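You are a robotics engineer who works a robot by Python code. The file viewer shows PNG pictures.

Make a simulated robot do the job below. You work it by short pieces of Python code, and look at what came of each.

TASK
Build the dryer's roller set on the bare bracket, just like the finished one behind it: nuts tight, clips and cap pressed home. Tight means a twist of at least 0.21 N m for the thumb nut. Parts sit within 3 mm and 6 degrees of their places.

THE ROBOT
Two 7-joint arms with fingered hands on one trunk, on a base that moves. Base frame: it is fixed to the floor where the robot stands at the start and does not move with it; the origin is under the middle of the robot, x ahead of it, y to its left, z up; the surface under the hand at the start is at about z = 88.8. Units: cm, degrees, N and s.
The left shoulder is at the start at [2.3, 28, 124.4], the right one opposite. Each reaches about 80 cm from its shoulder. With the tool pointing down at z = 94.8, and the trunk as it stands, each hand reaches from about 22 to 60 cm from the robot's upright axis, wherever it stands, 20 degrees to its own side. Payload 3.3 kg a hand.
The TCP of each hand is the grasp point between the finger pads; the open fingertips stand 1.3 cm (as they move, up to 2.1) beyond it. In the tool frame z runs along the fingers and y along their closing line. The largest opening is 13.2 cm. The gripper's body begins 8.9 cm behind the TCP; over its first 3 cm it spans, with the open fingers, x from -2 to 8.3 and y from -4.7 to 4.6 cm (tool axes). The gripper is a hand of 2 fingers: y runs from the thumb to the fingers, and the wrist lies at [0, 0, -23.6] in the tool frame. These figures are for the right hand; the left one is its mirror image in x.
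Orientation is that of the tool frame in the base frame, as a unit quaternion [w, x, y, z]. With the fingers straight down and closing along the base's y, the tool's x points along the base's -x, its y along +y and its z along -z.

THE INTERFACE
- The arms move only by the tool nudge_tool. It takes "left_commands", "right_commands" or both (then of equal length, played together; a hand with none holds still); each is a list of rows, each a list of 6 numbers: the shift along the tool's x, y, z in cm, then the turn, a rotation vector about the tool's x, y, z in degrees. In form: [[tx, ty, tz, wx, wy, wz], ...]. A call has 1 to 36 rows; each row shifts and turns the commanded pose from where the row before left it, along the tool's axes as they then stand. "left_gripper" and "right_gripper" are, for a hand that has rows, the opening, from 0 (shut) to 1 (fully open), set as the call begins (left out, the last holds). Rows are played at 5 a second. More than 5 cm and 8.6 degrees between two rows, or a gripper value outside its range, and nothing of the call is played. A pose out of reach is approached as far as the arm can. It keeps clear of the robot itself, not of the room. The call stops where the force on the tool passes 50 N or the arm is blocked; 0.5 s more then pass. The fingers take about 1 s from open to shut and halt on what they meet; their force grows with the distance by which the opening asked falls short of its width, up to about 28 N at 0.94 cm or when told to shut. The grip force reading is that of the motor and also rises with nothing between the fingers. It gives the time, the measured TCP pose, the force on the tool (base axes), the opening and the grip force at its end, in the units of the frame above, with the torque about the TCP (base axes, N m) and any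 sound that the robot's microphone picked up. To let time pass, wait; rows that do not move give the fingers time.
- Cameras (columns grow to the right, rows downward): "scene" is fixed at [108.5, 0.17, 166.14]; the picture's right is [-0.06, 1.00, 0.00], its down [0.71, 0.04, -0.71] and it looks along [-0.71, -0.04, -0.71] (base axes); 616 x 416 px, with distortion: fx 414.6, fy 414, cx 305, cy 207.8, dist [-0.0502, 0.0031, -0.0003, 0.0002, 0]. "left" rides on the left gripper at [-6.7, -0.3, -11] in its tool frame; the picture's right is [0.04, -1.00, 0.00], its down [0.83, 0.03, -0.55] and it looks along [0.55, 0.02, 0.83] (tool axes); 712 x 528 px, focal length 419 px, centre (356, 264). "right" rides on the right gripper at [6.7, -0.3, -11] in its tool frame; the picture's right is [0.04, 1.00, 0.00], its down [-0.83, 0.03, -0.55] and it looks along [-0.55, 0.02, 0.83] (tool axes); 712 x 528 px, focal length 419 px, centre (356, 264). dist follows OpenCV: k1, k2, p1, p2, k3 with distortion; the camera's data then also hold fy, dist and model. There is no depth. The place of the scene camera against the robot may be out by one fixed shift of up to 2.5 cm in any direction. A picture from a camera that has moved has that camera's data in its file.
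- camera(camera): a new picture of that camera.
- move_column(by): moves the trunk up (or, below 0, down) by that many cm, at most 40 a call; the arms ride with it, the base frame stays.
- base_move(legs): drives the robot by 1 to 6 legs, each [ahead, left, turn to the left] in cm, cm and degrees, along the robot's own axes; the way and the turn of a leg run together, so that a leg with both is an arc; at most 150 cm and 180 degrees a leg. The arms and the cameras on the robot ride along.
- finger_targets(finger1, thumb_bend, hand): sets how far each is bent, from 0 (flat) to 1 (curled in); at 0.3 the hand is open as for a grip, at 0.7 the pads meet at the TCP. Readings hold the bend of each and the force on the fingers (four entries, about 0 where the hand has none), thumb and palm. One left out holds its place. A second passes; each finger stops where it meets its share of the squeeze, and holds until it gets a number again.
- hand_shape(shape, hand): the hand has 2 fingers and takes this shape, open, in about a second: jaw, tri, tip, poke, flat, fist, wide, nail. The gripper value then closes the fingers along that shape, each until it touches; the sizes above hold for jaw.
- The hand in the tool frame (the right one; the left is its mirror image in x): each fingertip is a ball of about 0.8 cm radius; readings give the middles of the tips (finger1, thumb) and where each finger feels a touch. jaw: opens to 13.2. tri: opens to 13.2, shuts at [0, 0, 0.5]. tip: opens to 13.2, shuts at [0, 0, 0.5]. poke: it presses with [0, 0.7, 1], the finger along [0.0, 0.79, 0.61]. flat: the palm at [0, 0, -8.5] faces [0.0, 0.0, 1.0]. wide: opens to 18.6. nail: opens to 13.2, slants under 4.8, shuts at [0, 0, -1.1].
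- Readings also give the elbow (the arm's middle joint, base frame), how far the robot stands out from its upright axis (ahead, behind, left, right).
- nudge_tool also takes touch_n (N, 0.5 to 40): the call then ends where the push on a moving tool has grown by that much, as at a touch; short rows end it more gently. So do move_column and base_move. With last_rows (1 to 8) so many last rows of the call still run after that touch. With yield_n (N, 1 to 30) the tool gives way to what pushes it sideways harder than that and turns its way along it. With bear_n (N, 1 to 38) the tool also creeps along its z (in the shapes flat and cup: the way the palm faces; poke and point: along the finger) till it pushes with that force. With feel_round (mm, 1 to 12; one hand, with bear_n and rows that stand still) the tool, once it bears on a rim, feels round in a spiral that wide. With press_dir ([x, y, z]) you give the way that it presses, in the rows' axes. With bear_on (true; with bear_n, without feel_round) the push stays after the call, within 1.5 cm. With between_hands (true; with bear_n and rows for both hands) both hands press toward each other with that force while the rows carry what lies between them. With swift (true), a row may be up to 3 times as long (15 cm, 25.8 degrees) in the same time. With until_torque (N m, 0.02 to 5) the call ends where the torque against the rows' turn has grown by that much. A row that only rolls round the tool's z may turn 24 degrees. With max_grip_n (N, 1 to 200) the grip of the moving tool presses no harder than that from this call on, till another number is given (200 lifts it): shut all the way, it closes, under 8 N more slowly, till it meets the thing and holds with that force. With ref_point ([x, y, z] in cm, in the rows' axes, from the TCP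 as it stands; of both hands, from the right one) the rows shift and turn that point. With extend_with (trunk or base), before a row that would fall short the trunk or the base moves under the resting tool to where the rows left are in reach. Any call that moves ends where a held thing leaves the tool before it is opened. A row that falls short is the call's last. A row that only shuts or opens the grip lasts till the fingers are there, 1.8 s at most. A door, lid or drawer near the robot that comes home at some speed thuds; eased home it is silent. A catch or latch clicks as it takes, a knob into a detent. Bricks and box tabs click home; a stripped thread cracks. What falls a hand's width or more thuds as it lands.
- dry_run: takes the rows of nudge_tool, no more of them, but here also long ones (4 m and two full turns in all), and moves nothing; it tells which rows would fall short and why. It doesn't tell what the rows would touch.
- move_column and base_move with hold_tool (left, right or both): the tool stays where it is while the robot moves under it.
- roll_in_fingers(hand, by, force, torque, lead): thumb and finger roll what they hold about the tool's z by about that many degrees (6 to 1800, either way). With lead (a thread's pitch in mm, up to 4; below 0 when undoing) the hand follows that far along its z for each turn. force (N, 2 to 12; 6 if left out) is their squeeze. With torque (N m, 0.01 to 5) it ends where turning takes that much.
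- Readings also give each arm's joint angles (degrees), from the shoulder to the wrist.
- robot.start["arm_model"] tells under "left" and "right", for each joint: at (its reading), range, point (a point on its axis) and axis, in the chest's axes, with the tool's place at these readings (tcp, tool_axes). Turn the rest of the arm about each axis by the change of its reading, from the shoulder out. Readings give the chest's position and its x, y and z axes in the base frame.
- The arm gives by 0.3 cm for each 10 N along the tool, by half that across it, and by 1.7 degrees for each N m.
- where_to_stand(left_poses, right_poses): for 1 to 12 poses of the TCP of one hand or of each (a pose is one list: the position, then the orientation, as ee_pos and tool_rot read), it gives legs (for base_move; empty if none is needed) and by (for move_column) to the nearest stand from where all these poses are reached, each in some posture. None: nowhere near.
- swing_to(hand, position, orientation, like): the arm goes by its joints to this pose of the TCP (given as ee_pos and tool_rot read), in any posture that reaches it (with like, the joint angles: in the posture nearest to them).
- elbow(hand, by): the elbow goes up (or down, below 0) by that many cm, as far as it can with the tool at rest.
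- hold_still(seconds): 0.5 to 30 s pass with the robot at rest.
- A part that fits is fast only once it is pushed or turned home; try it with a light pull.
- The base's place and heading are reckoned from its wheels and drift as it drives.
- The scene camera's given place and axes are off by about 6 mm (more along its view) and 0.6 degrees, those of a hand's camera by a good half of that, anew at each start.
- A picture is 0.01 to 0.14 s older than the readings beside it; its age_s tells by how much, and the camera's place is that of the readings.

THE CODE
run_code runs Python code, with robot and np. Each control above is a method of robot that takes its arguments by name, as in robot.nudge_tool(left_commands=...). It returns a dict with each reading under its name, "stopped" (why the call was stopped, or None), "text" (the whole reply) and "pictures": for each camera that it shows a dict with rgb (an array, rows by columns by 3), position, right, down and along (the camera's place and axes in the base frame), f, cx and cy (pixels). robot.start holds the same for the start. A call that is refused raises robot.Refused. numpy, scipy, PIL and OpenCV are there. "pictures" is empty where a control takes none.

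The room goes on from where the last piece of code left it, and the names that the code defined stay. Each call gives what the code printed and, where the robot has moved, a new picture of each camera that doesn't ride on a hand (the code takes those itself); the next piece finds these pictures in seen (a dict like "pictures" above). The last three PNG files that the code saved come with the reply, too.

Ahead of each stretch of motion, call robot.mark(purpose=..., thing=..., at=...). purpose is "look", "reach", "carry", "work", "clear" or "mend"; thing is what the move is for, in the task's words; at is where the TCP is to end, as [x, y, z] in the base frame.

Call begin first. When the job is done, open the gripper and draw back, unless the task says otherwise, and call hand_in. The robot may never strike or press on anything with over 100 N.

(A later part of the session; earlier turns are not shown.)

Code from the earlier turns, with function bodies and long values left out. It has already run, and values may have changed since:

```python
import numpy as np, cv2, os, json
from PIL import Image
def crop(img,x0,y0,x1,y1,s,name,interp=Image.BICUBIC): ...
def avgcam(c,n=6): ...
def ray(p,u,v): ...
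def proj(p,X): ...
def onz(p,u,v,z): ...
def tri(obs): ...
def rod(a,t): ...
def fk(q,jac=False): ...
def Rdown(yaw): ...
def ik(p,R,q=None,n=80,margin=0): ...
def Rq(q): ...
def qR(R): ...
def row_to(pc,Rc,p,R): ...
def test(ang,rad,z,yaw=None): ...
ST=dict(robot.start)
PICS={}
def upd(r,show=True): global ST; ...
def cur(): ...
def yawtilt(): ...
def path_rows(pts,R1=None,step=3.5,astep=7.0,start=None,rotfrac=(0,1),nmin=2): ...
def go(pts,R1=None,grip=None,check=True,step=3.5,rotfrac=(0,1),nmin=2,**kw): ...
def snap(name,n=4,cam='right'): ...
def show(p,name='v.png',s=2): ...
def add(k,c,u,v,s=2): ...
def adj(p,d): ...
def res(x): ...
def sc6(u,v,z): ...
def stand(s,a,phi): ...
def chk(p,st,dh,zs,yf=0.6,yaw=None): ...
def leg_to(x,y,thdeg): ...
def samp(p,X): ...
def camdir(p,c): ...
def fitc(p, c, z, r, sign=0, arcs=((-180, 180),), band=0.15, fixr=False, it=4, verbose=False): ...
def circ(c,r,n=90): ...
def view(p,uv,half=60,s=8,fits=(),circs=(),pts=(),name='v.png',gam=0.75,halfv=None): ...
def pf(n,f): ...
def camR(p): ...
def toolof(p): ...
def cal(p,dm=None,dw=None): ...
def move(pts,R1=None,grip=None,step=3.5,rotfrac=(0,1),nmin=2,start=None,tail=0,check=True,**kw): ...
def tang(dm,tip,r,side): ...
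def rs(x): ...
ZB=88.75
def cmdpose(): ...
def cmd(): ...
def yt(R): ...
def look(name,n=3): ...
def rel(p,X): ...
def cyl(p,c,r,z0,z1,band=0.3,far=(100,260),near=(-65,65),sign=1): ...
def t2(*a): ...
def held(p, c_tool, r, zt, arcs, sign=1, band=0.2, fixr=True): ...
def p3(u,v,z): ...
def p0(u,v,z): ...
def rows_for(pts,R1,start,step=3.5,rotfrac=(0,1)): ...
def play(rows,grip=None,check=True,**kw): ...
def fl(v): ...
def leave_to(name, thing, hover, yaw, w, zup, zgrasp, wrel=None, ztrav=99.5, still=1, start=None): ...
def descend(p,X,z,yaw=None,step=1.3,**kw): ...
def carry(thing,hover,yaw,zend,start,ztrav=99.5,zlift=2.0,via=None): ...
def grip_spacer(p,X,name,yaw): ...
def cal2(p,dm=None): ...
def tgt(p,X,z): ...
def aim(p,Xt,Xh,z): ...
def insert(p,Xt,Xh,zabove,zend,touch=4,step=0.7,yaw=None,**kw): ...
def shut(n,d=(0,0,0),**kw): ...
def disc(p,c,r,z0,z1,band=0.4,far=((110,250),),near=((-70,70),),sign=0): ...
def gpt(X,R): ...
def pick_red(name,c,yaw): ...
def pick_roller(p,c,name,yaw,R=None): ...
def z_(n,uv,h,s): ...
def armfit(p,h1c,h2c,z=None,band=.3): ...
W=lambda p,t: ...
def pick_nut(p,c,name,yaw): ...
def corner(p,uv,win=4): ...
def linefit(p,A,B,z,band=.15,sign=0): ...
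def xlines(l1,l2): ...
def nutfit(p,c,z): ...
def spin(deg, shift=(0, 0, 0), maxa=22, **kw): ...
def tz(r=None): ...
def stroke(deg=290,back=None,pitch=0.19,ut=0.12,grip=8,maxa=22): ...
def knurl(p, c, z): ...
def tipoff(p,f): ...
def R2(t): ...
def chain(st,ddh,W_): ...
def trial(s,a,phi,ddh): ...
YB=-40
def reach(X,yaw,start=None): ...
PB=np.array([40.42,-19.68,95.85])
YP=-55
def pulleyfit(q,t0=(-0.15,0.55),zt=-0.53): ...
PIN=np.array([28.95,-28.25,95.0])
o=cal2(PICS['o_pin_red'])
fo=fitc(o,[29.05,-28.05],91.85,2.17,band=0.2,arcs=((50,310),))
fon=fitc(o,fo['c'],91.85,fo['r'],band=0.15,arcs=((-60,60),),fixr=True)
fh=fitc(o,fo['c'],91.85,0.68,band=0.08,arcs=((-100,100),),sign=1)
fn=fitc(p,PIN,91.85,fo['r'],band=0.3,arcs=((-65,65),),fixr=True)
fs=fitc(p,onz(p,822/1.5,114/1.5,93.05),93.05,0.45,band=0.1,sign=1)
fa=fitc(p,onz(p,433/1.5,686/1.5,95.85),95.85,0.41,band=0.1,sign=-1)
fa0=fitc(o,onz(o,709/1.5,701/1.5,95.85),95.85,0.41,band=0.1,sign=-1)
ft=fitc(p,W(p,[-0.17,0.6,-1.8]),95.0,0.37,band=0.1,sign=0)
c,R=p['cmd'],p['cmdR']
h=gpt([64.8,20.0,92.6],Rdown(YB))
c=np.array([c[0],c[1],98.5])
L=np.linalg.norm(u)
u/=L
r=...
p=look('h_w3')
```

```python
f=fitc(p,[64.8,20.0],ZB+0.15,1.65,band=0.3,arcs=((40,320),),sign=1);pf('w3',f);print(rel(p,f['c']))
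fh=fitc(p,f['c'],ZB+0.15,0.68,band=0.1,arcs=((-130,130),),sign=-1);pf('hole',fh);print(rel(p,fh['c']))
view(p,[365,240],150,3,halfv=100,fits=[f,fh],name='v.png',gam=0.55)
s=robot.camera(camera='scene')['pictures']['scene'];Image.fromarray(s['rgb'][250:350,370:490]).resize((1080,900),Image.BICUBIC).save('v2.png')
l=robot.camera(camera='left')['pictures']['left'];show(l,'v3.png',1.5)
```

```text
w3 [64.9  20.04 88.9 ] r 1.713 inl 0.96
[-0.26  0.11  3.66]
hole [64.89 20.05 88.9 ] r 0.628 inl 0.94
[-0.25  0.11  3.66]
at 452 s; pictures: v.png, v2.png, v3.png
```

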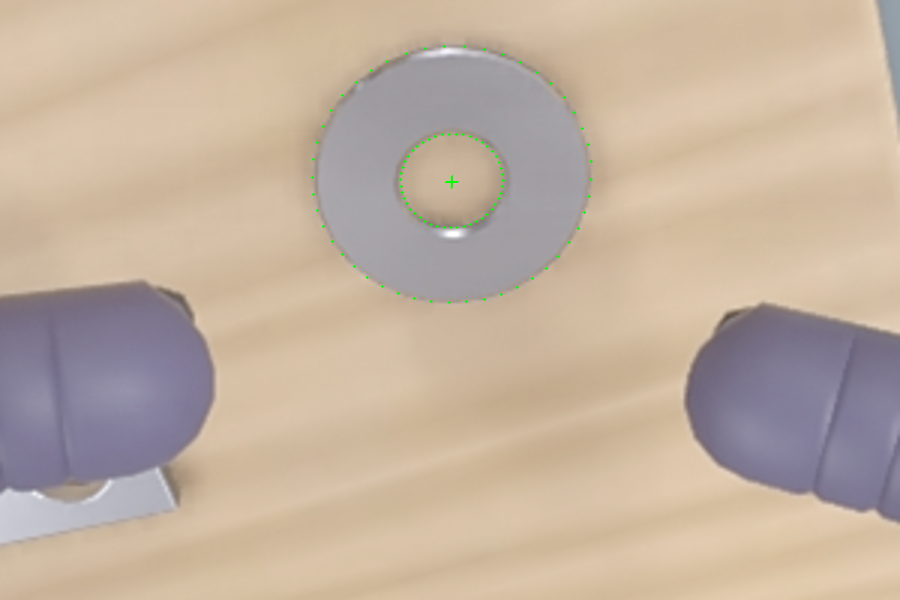

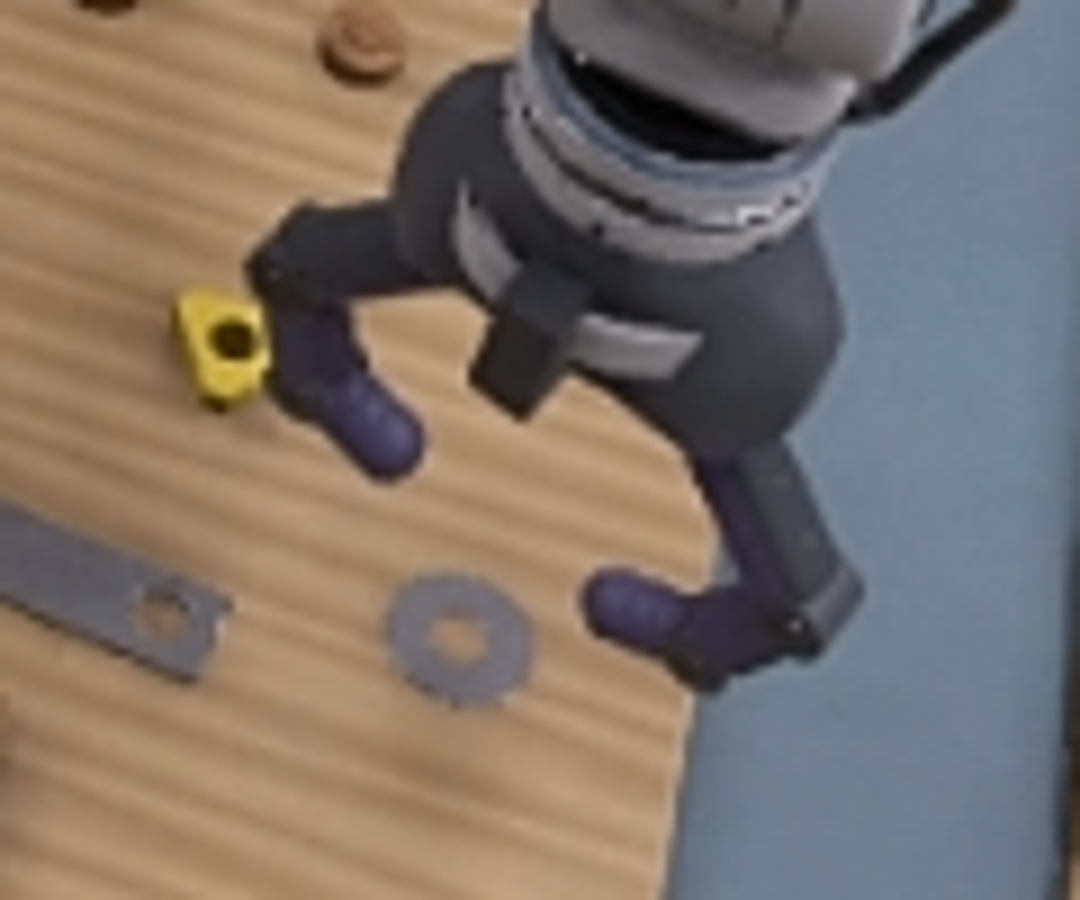

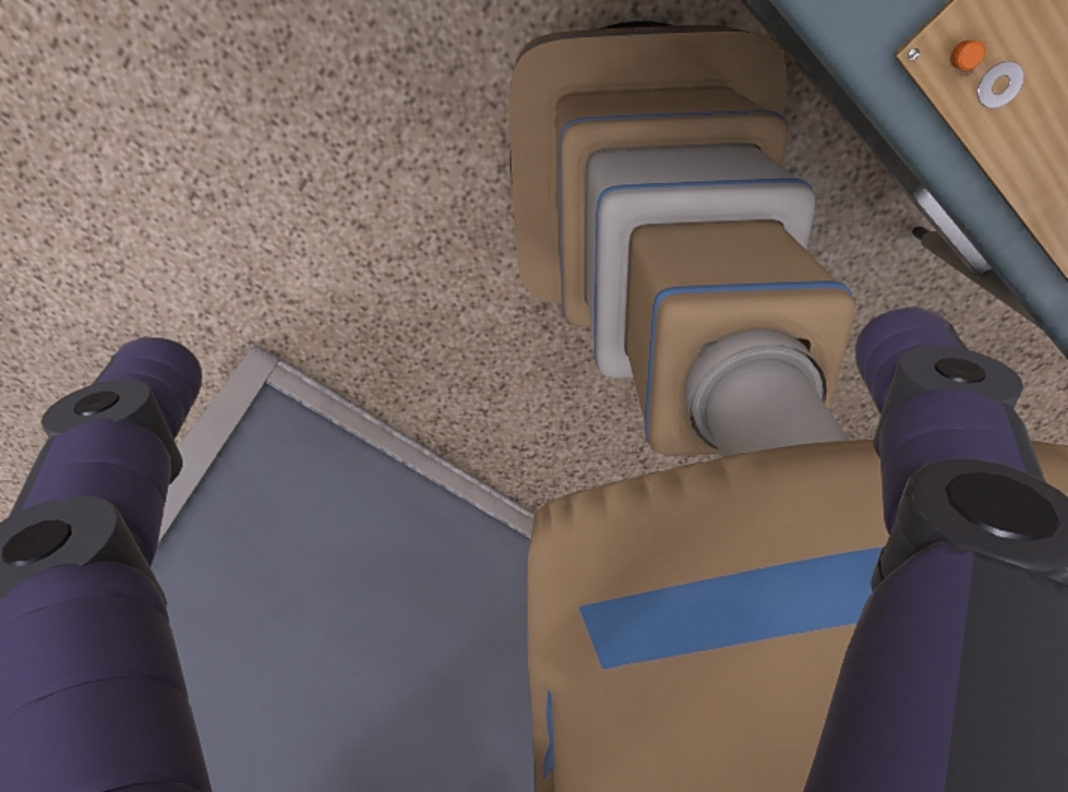

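```python
c=f['c']
tg=descend(p,gpt(c,Rdown(YB)),89.15,YB,step=1.1)
p=look('g_w3');f=fitc(p,c,ZB+0.15,1.7,band=0.2,arcs=((-60,60),(120,240)),sign=1);pf('w3',f);print(rel(p,f['c']),p['T'],p['cmd'],ST['right_fingertips'])
view(p,[365,250],130,4,halfv=90,fits=[f],name='v.png',gam=0.6)
```

```text
t 453.1 p [64.81, 19.82, 89.16] yaw -40.2 tilt 0.3 F [0.4, 1.0, -0.2] w 4.15 g 0.1 stop: None
w3 [64.95 20.19 88.9 ] r 1.715 inl 0.88
[0.01 0.08 0.2 ] [64.91 20.12 89.1 ] [64.82 20.12 89.13] [[0.03, 2.94, -1.1], [-0.07, -3.0, -1.12]]
at 453 s; pictures: scene, v.png
```

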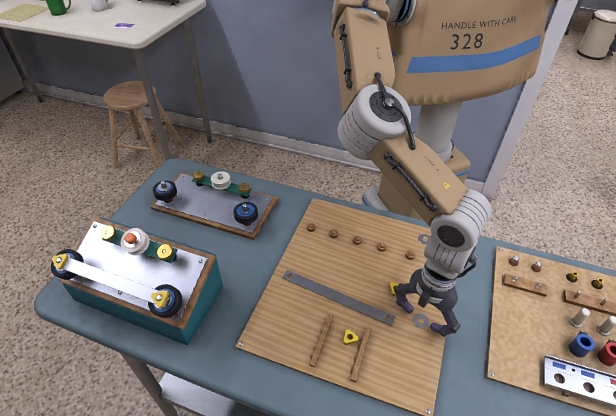

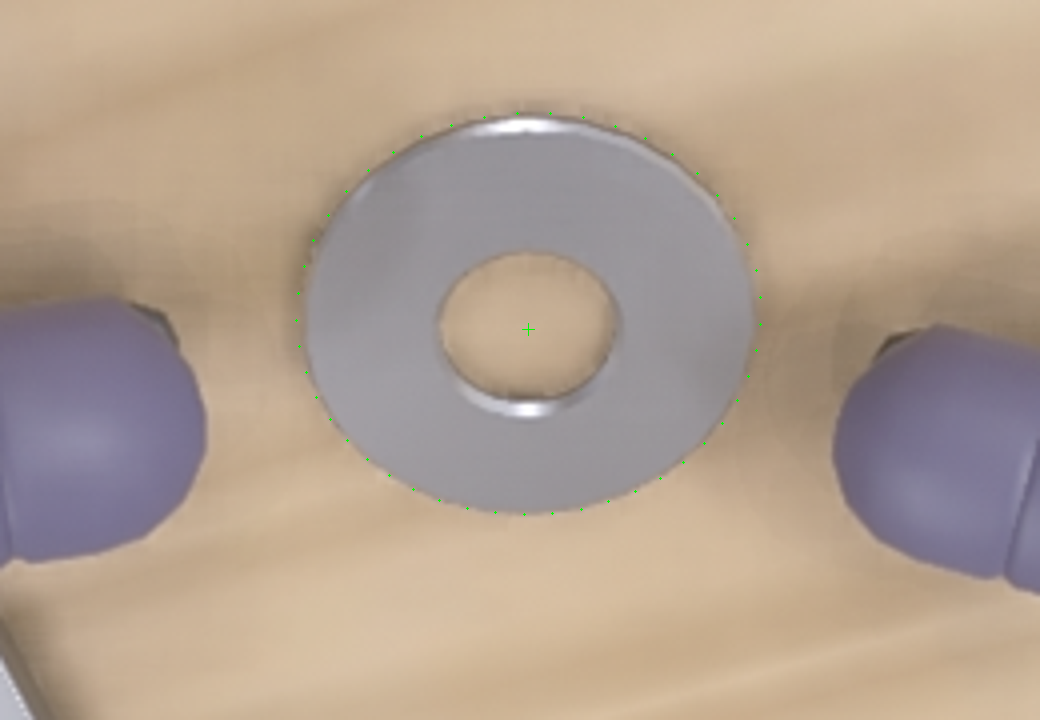

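```python
r=upd(robot.nudge_tool(right_commands=[[0.08,0.08,0.3,0,0,0],[0]*6,[0]*6],bear_n=3));print(r['text'][:600])
g=look('g2_w3');f=fitc(g,c,ZB+0.15,1.7,band=0.2,arcs=((-60,60),(120,240)),sign=1);print(rel(g,f['c']),g['T'],g['cmd'],ST['right_fingertips'],ST.get('right_touch'),ST['right_finger forces'])
view(g,[365,250],130,4,halfv=90,fits=[f],name='v.png',gam=0.6)
```

```text
t 454.1 p [64.96, 20.15, 88.59] yaw -40.2 tilt 0.1 F [-0.2, 0.8, 0.7] w 4.15 g 0.0 stop: None
time: 454.1
left_ee_pos: [28.75, 58.72, 133.99]
left_tool_rot: [-0.001, -0.217, 0.976, 0.0]
left_force: [-0.5, -1.0, -0.1]
left_mean force: [-0.13, 0.28, -0.19]
left_wrist_torque: [-0.02, -0.01, -0.03]
left_width: 13.16
left_grasp_force: 0.0
left_shape: jaw
left_bend: [0.3, 0.3]
left_finger forces: [0.1, 0.1, 0.0, 0.1, 0.1, 0.1]
left_fingertips: [[0.07, 7.39, 0.5], [-0.06, -7.58, 0.48]]
left_joint angles: [149.7, 27.2, -103.8, 114.9, -81.6, 53.6, -94.8]
left_elbow: [10.23, 70.97, 161.29]
right_ee_pos: [64.96, 20.15, 88.59]
right_tool_rot: [0.0, 0.344, 0.939, -0.001]
right_force: [-0.2, 0.8, 0.
[-0.1  -0.03 -0.37] [64.81 20.1  88.53] [64.82 20.15 88.55] [[0.03, 2.94, -1.1], [-0.07, -3.0, -1.12]] [[0.01, 2.5, -0.15], None] [0.4, 0.0, 0.0, 0.0, 0.1, 0.0]
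at 454 s; pictures: scene, v.png
```

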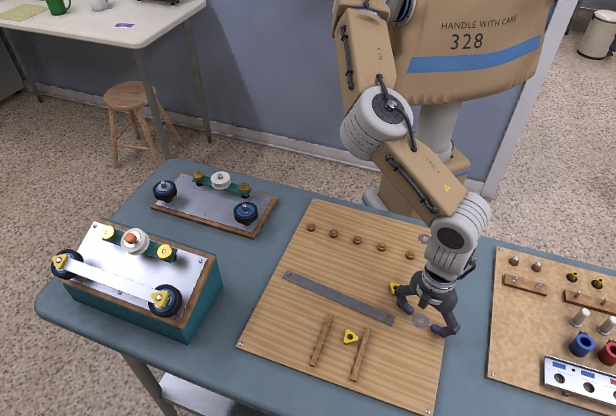

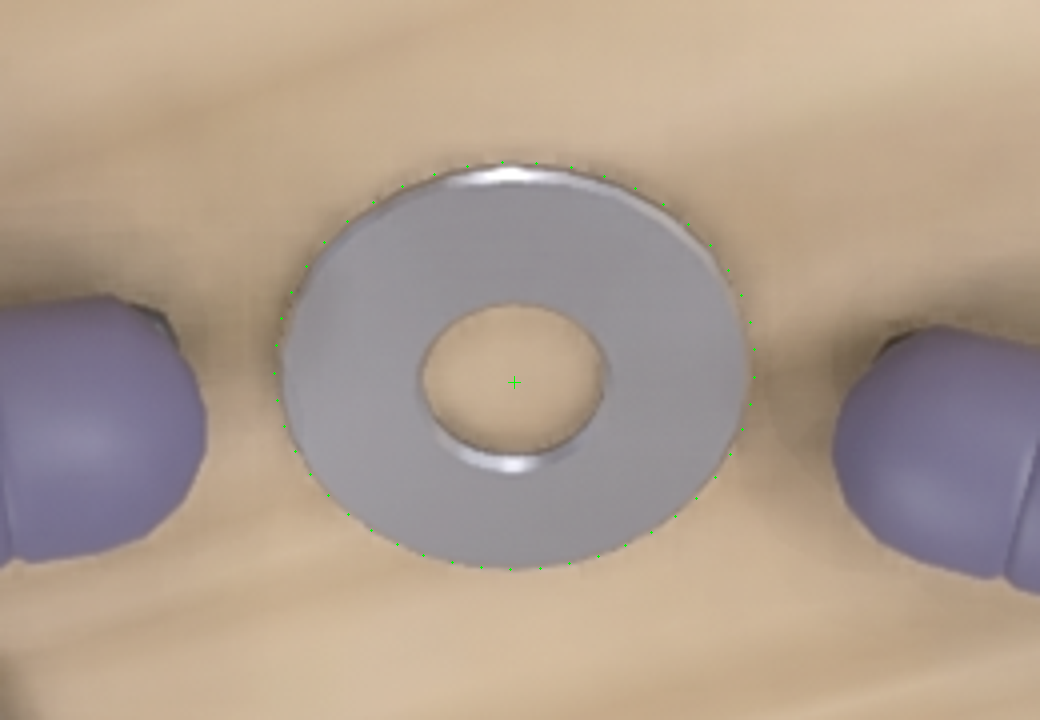

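```python
r=upd(robot.nudge_tool(right_commands=[[0,0,0.08,0,0,0],[0]*6,[0]*6],bear_n=3));print(r['right_mean force'],r['right_finger forces'],r.get('right_touch'))
r=upd(robot.nudge_tool(right_commands=[[0]*6],right_gripper=0,max_grip_n=5,bear_n=3));print(r['right_fingertips'],r['right_finger forces'],r.get('right_touch'))
q=look('c_w3');print(q['T'],q['cmd'])
view(q,[365,250],130,4,halfv=90,name='v.png',gam=0.6)
```

```text
t 455.0 p [64.81, 20.25, 88.47] yaw -40.2 tilt 0.2 F [0.6, -1.3, 3.0] w 4.2 g 0.1 stop: None
[0.66, -0.61, 2.94] [2.3, 0.1, 0.0, 0.0, 0.9, 0.1] [[0.01, 2.51, -0.36], [0.05, -3.01, -0.33]]
t 455.7 p [64.78, 20.27, 88.44] yaw -40.2 tilt 0.1 F [-1.3, -0.2, 3.8] w 3.32 g 0.0 stop: None
[[0.02, 2.3, -1.12], [0.0, -2.31, -1.1]] [1.1, 0.1, 0.0, 0.0, 2.0, 0.0] [[-0.03, 1.75, -0.34], [0.02, -2.32, -0.28]]
[64.88 20.18 88.43] [64.87 20.15 88.38]
at 456 s; pictures: scene, v.png
```

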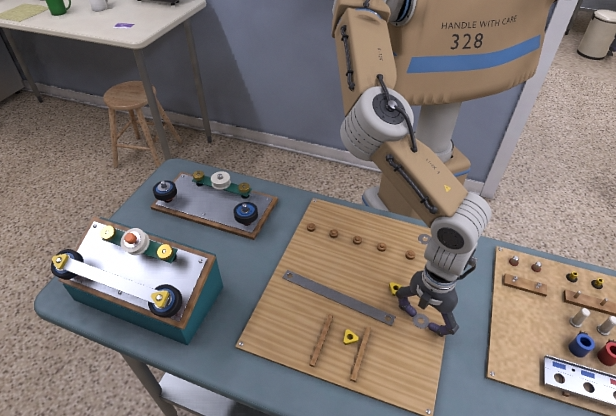

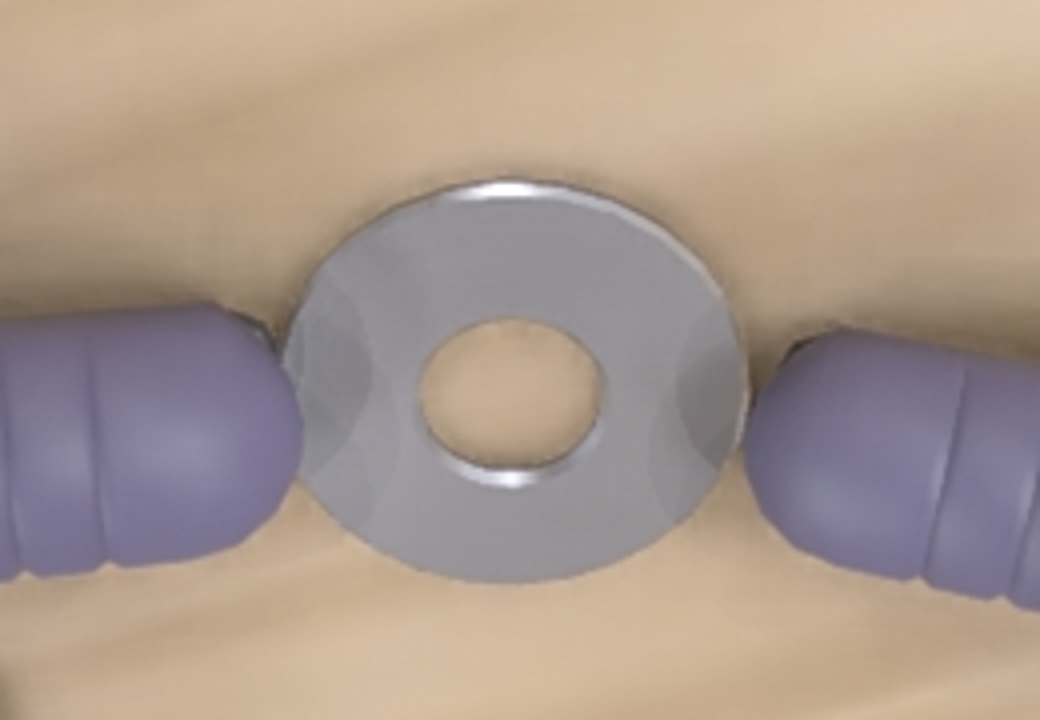

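```python
r=robot.camera(camera='right');print({k:v for k,v in r.items() if k.startswith('right') or k=='time'})
q=look('c_w3');print(q['T'],q['cmd'],q['w'],q['tips'])
view(q,[365,250],130,4,halfv=90,name='v.png',gam=0.6)
```

```text
{}
[64.88 20.18 88.43] [64.87 20.15 88.38] 3.32 [[0.02, 2.3, -1.12], [0.0, -2.31, -1.1]]
at 456 s; pictures: scene, v.png
```

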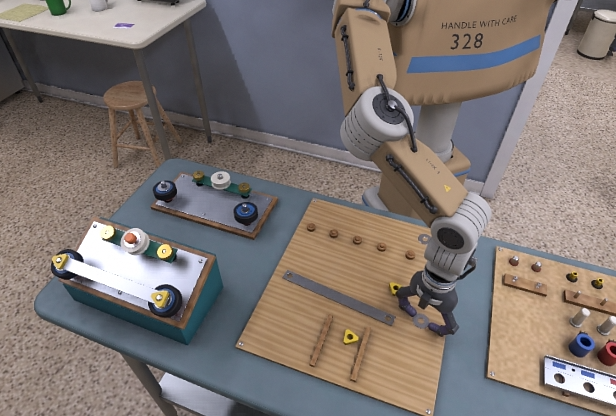

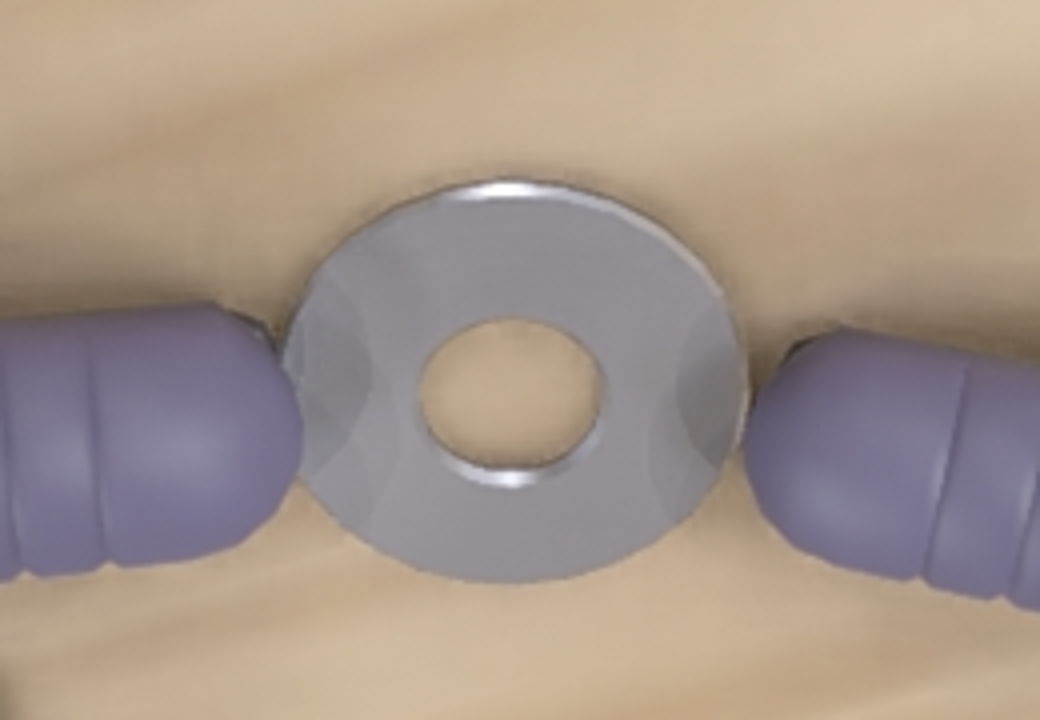

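```python
r=upd(robot.nudge_tool(right_commands=[[0]*6]*5,right_gripper=0,max_grip_n=5,bear_n=3));print(r['right_fingertips'],r['right_finger forces'],r.get('right_touch'))
q=look('c_w3');print(q['T'],q['cmd'])
view(q,[365,250],130,4,halfv=90,name='v.png',gam=0.6)
```

```text
t 456.9 p [64.81, 20.15, 88.54] yaw -40.2 tilt 0.3 F [-0.9, -0.2, 1.9] w 2.36 g 4.5 stop: None
[[-0.01, 1.67, -1.13], [-0.03, -2.47, -1.15]] [6.1, 0.0, 0.1, 0.0, 6.5, 0.0] [[0.18, 1.24, -0.45], [-0.42, -1.96, -0.4]]
[64.79 20.19 88.52] [64.84 20.17 88.4 ]
at 457 s; pictures: scene, v.png
```

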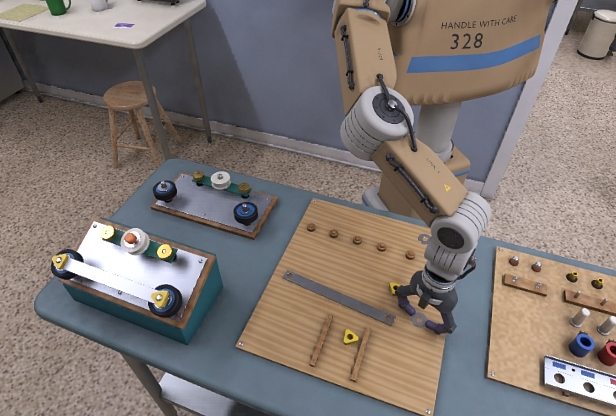

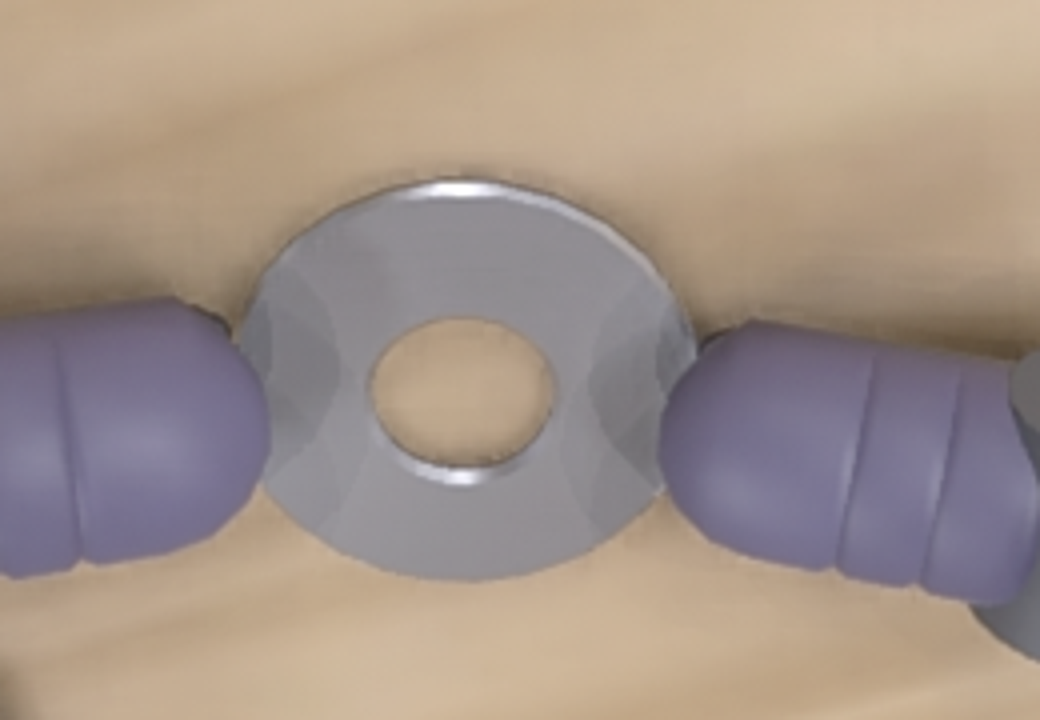

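```python
def washerfit(q,t0,zt=-0.45):
    ho=held(q,t0,1.68,zt,((-55,55),(125,235)),sign=0,band=0.15,fixr=False)
    hh=held(q,ho['t'],0.66,zt,((-110,110),),sign=0,band=0.08,fixr=False)
    print('rim',ho['t'],round(ho['r'],3),round(ho['inl'],2),'hole',hh['t'],round(hh['r'],3),round(hh['inl'],2));return ho,hh
ho,hh=washerfit(q,(-0.1,-0.35))
robot.mark(purpose='carry',thing='steel washer',at=[40.6,-19.4,94.2])
r=play([[0,0,-0.8,0,0,0]]*4);print(r['right_fingertips'],r['right_finger forces'],r.get('right_touch'))
q=look('l_w3');ho,hh=washerfit(q,ho['t'])
view(q,[365,250],130,4,halfv=90,name='v.png',gam=0.6,fits=[ho,hh])
```

```text
rim [-0.2  -0.4  -0.45] 1.688 0.88 hole [-0.19 -0.4  -0.45] 0.641 0.93
t 458.1 p [64.86, 20.14, 91.61] yaw -40.2 tilt 0.2 F [0.0, -0.3, 0.3] w 2.23 g 5.2 stop: None
[[-0.01, 1.8, -0.95], [-0.03, -2.47, -1.15]] [4.8, 0.0, 0.0, 0.0, 4.7, 0.0] [[0.19, 1.36, -0.25], [-0.38, -2.01, -0.24]]
rim [-0.17 -0.36 -0.45] 1.644 0.84 hole [-0.09 -0.35 -0.45] 0.638 0.93
at 458 s; pictures: scene, v.png
```

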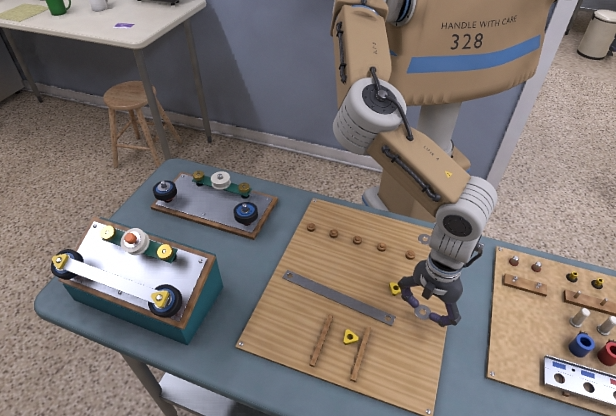

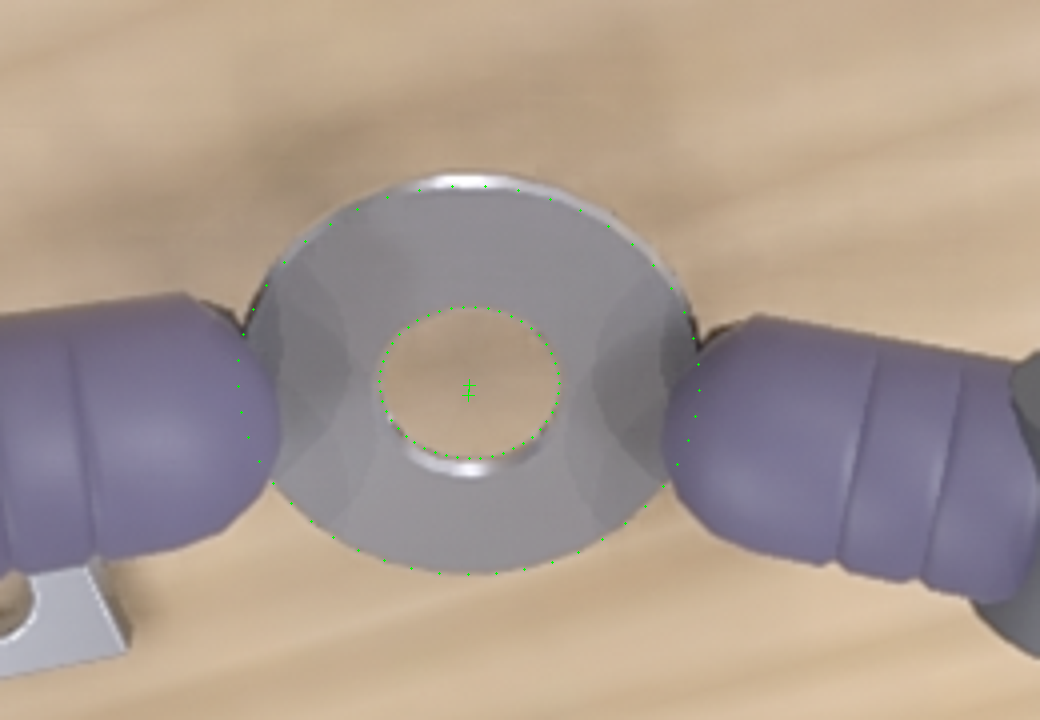

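```python
t=np.array([-0.2,-0.35,0]);h=np.r_[PB[:2]-(Rdown(YB)@t)[:2],96.6]
c=q['cmd'];u=(h-c)[:2];L=np.linalg.norm(u);u/=L
r=carry('steel washer',h,YB,94.1,(q['cmd'],q['cmdR']),via=[np.r_[c[:2]+u*4,94.5],np.r_[c[:2]+u*L*.55,98.3],np.r_[h[:2]-u*2.5,97.6]])
p=look('h_postB_w');print(p['T'],p['cmd'],ST['right_fingertips'],ST.get('right_touch'))
ho,hh=washerfit(p,(-0.2,-0.35),-0.27)
show(p,'v2.png',1.5);view(p,[365,240],130,4,halfv=110,name='v.png',gam=0.6,fits=[hh])
```

```text
t 462.7 p [40.5, -19.24, 96.65] yaw -40.2 tilt 0.1 F [0.5, 0.8, -0.6] w 2.25 g 5.3 stop: None
[ 40.52 -19.25  96.6 ] [ 40.5  -19.32  96.64] [[-0.01, 1.8, -0.95], [-0.03, -2.47, -1.15]] [[0.09, 1.26, -0.29], [0.0, -2.03, -0.31]]
rim [-0.24 -0.33 -0.27] 1.703 0.89 hole [-0.22 -0.34 -0.27] 0.645 0.73
at 463 s; pictures: scene, v2.png, v.png
```

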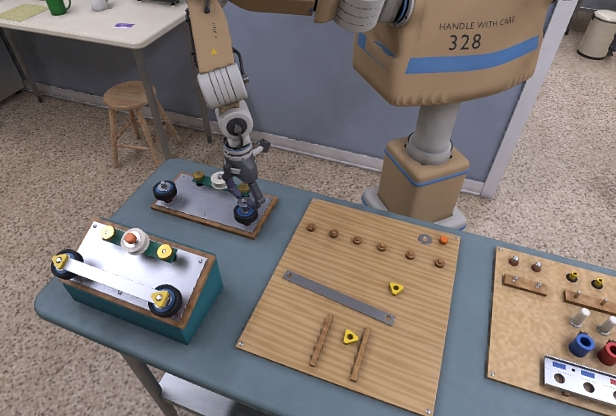

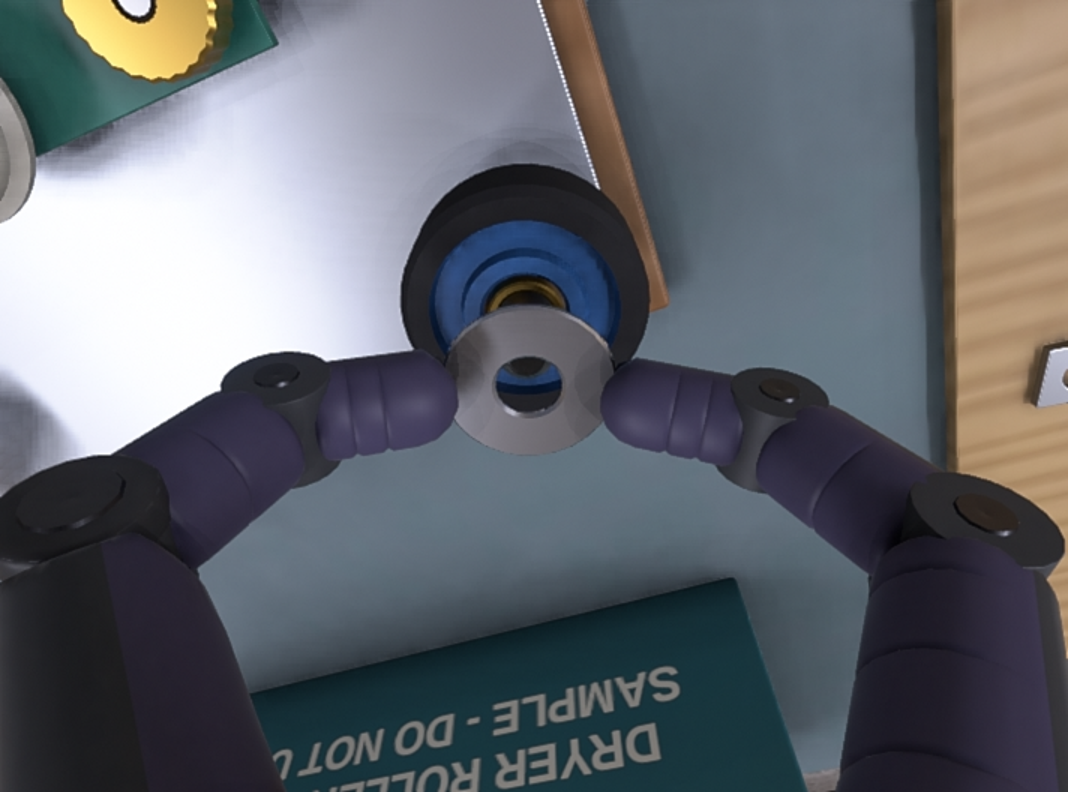

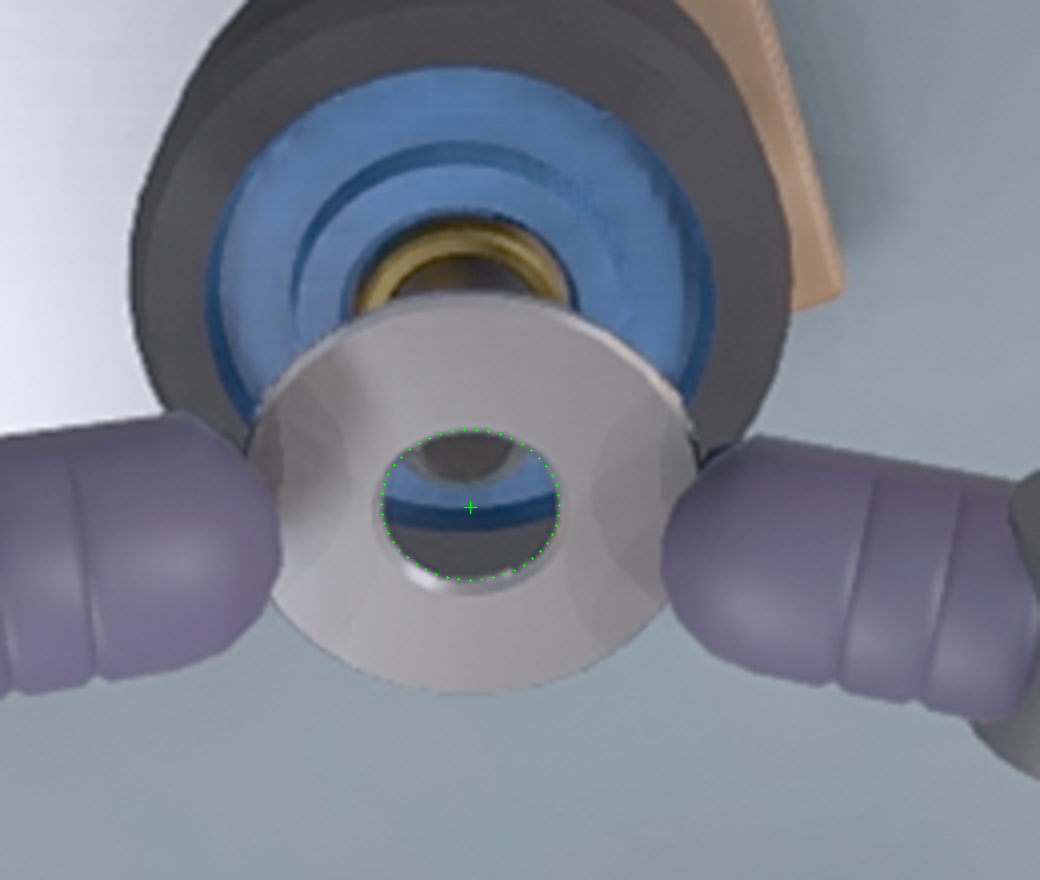

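```python
ft=fitc(p,W(p,[-0.22,-0.35,0.75]),95.85,0.38,band=0.12,arcs=((125,235),),sign=1,fixr=True);print('tip',rel(p,ft['c']),ft['inl'])
fb=fitc(p,W(p,[-0.22,-0.35,2.4]),94.15,0.64,band=0.15,arcs=((-50,50),),sign=1,fixr=True);print('bush in',rel(p,fb['c']),fb['inl'])
fr=fitc(p,W(p,[-0.22,-0.35,2.4]),94.1,2.2,band=0.25,arcs=((-100,100),),sign=-1,fixr=False);print('blue',rel(p,fr['c']),fr['r'],fr['inl'])
view(p,[352,230],50,10,name='v.png',gam=0.6,fits=[ft,fb,hh])
```

```text
tip [-0.27 -0.41  0.75] 1.0
bush in [-0.07 -0.43  2.45] 1.0
blue [ 0.13 -0.54  2.51] 1.9617348097208638 0.66
at 463 s; pictures: v.png
```

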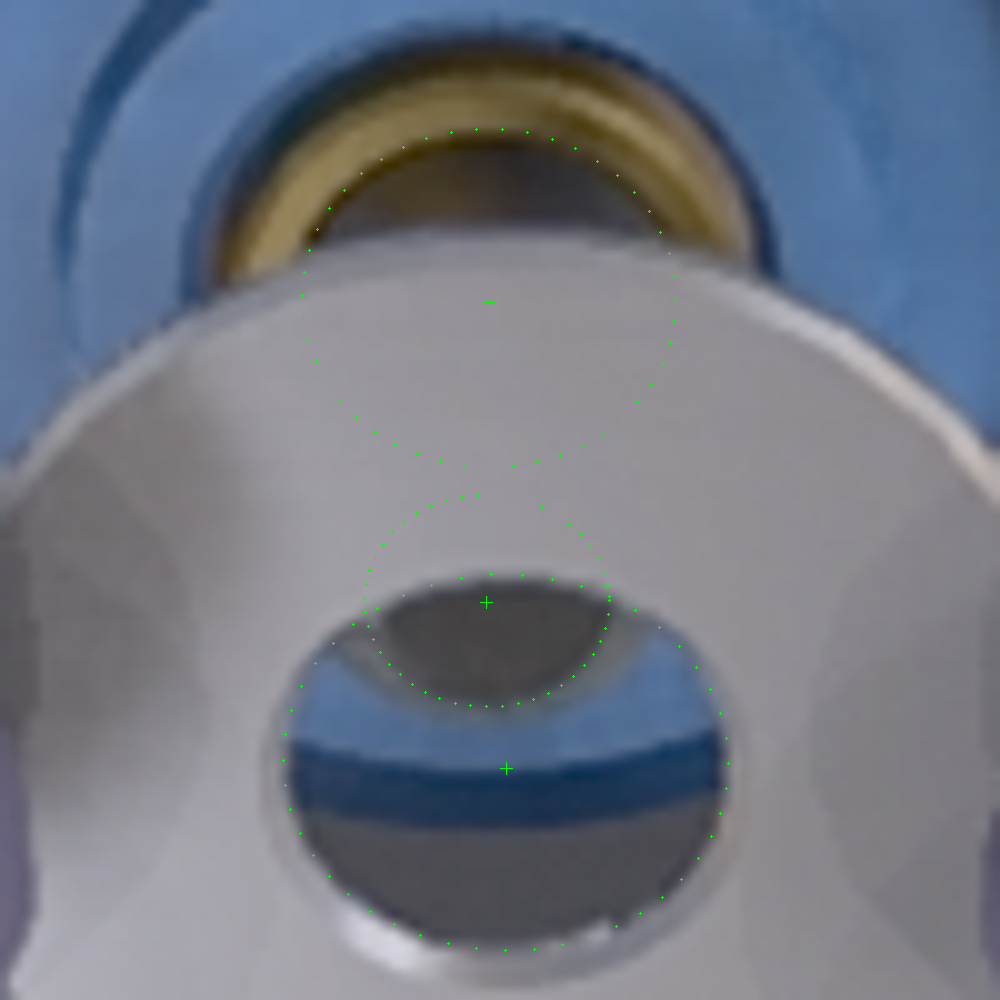

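```python
r=insert(p, W(p,[-0.21,-0.42,0.75]), W(p,[-0.22,-0.34,-0.27]), 96.2, 94.15, step=0.4, touch=2.5)
p=look('s_postB_w');print(p['T'],p['cmd'],ST['right_fingertips'],ST.get('right_touch'),ST['right_finger forces'])
view(p,[365,240],130,4,halfv=110,name='v.png',gam=0.6)
```

```text
t 464.4 p [40.49, -19.2, 94.22] yaw -40.2 tilt 0.1 F [1.0, -1.6, -0.2] w 2.25 g 5.6 stop: None
[ 40.51 -19.26  94.18] [ 40.5  -19.31  94.12] [[0.03, 1.64, -1.03], [-0.03, -2.47, -1.15]] [[-0.05, 1.26, -0.27], [0.03, -2.02, -0.33]] [4.4, 0.1, 0.0, 0.1, 5.1, 0.1]
at 464 s; pictures: scene, v.png
```

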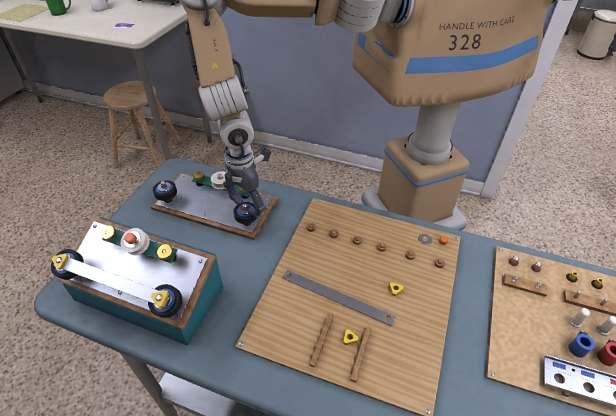

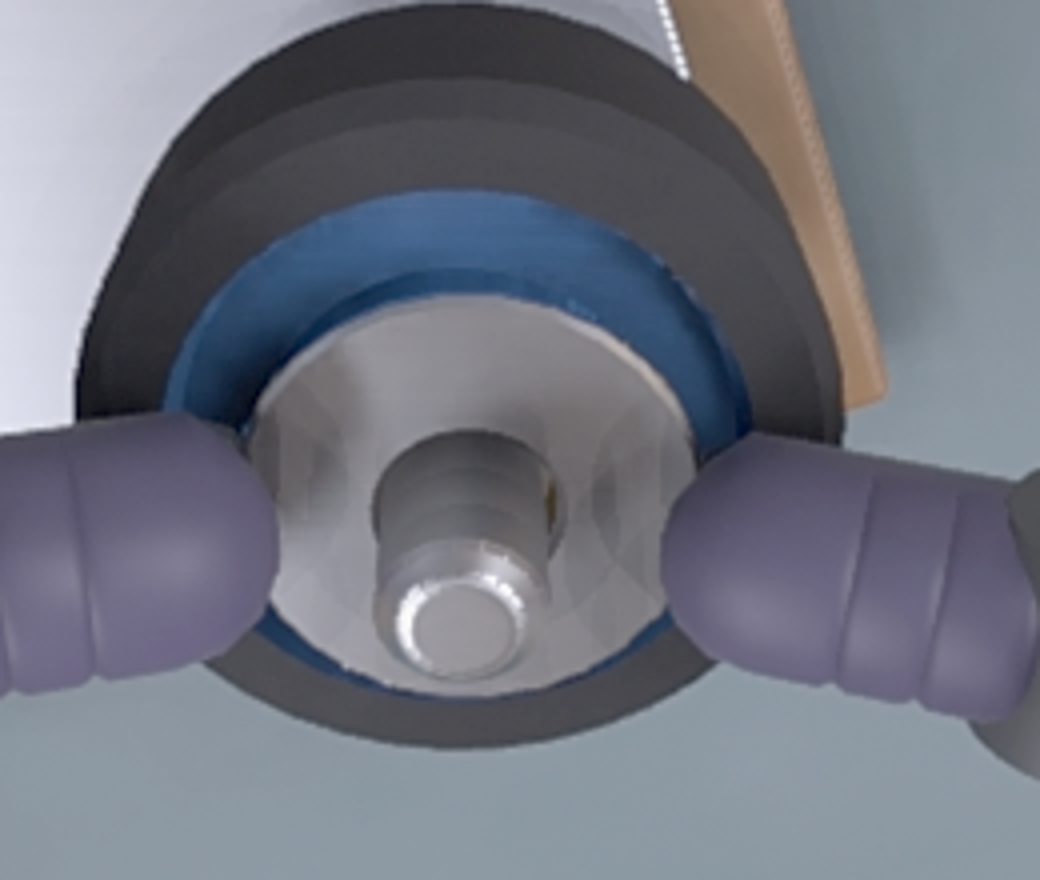

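```python
ft=fitc(p,W(p,[-0.22,-0.4,-1.67]),95.85,0.38,band=0.1,sign=0);pf('postB tip',ft);print(rel(p,ft['c']))
l=robot.camera(camera='left')['pictures']['left']
for n,uv,z in [('w2',(1000,85),88.9),('cap',(969,54),90.1),('corner',(896,55),88.75),('edge',(1067,277),88.75),('edge+y',(948,0),88.75)]:
    print(n,onz(l,uv[0]/1.5,uv[1]/1.5,z))
for n in ['h_red3','h_red2','h_nut2']:
    pass
q=cal2(PICS['h_red3']);show(q,'v.png',1.5)
```

```text
postB tip [ 40.43 -19.75  95.85] r 0.386 inl 0.78
[-0.26 -0.43 -1.67]
w2 [43.01 23.57 88.9 ]
cap [43.55 28.26 90.1 ]
corner [41.46 32.75 88.75]
edge [32.84  4.73 88.75]
edge+y [45.94 31.62 88.75]
at 464 s; pictures: v.png
```

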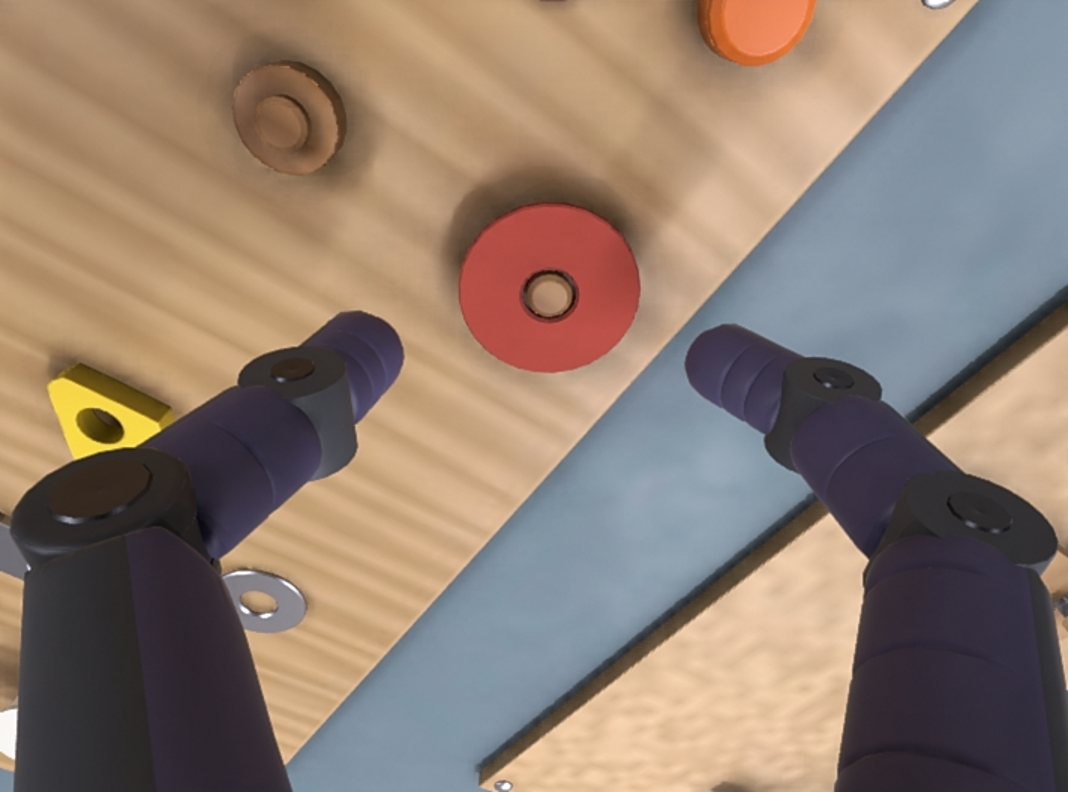

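```python
YW=-65
h=gpt([42.7,23.75,92.8],Rdown(YW))
c,R=p['cmd'],p['cmdR']
print(reach(h,YW)[:80],reach([h[0],h[1],88.3],YW)[:80])
assert reach([h[0],h[1],88.3],YW).startswith('every')
robot.mark(purpose='clear',thing='steel washer',at=fl([c[0],c[1],96.8]))
play([[0]*6]*2+rows_for([[c[0],c[1],96.8]],R,(c,R),step=1.6),grip=4.4/13.2)
o=look('o_postB_w');view(o,[365,200],130,4,halfv=110,name='v2.png',gam=0.6)
robot.mark(purpose='reach',thing='steel washer',at=fl([h[0],h[1],88.5]))
c=np.array([c[0],c[1],96.8]);u=(h-c)[:2];L=np.linalg.norm(u);u/=L
r=play(rows_for([np.r_[c[:2]+u*5,98.0],np.r_[c[:2]+u*20,97.8],np.r_[h[:2]-u*6,95],h],Rdown(YW),(c,R),step=4,rotfrac=(0.1,0.95)))
p=look('h_w2');show(p,'v.png',1.5);print(p['T'],p['cmd'],ST['right_fingertips'])
f=fitc(p,[42.7,23.75],ZB+0.15,1.7,band=0.45,arcs=((-180,180),),sign=0);pf('w2',f);print(rel(p,f['c']))
fh=fitc(p,f['c'],ZB+0.15,0.64,band=0.1,arcs=((-130,130),),sign=0);pf('hole',fh);print(rel(p,fh['c']))
view(p,f['uv'],60,8,fits=[f,fh],name='v3.png')
```

```text
right hand would fall short: row 1 (row 1: joint 5, 7 at its end (1 is at the sh every row is in reach
right fingertips at the last pose, as now bent (base frame
t 466.5 p [40.54, -19.34, 96.89] yaw -40.2 tilt 0.1 F [0.1, -0.6, 1.0] w 4.27 g 0.0 stop: None
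Traceback (most recent call last):
  File "code127", line 11, in <module>
    r=play(rows_for([np.r_[c[:2]+u*5,98.0],np.r_[c[:2]+u*20,97.8],np.r_[h[:2]-u*6,95],h],Rdown(YW),(c,R),step=4,rotfrac=(0.1,0.95)))
  File "code32", line 17, in play
    if not t.startswith('every'): raise RuntimeError(t)
                                  ^^^^^^^^^^^^^^^^^^^^^
RuntimeError: right hand would fall short: row 11, 12, 13 (row 11: joint 5, 7 at its end (1 is at the shoulder); short by 2.5 cm and 2.0 degrees; another posture of the arm reaches the last pose; with extend_with the robot looks for a place from which the rows are in reach)
right fingertips at the last pose, as now bent (base frame): [[45.3, 25.1, 93.9], [39.8, 22.5, 94.0]]
at 467 s; pictures: scene, v2.png
```

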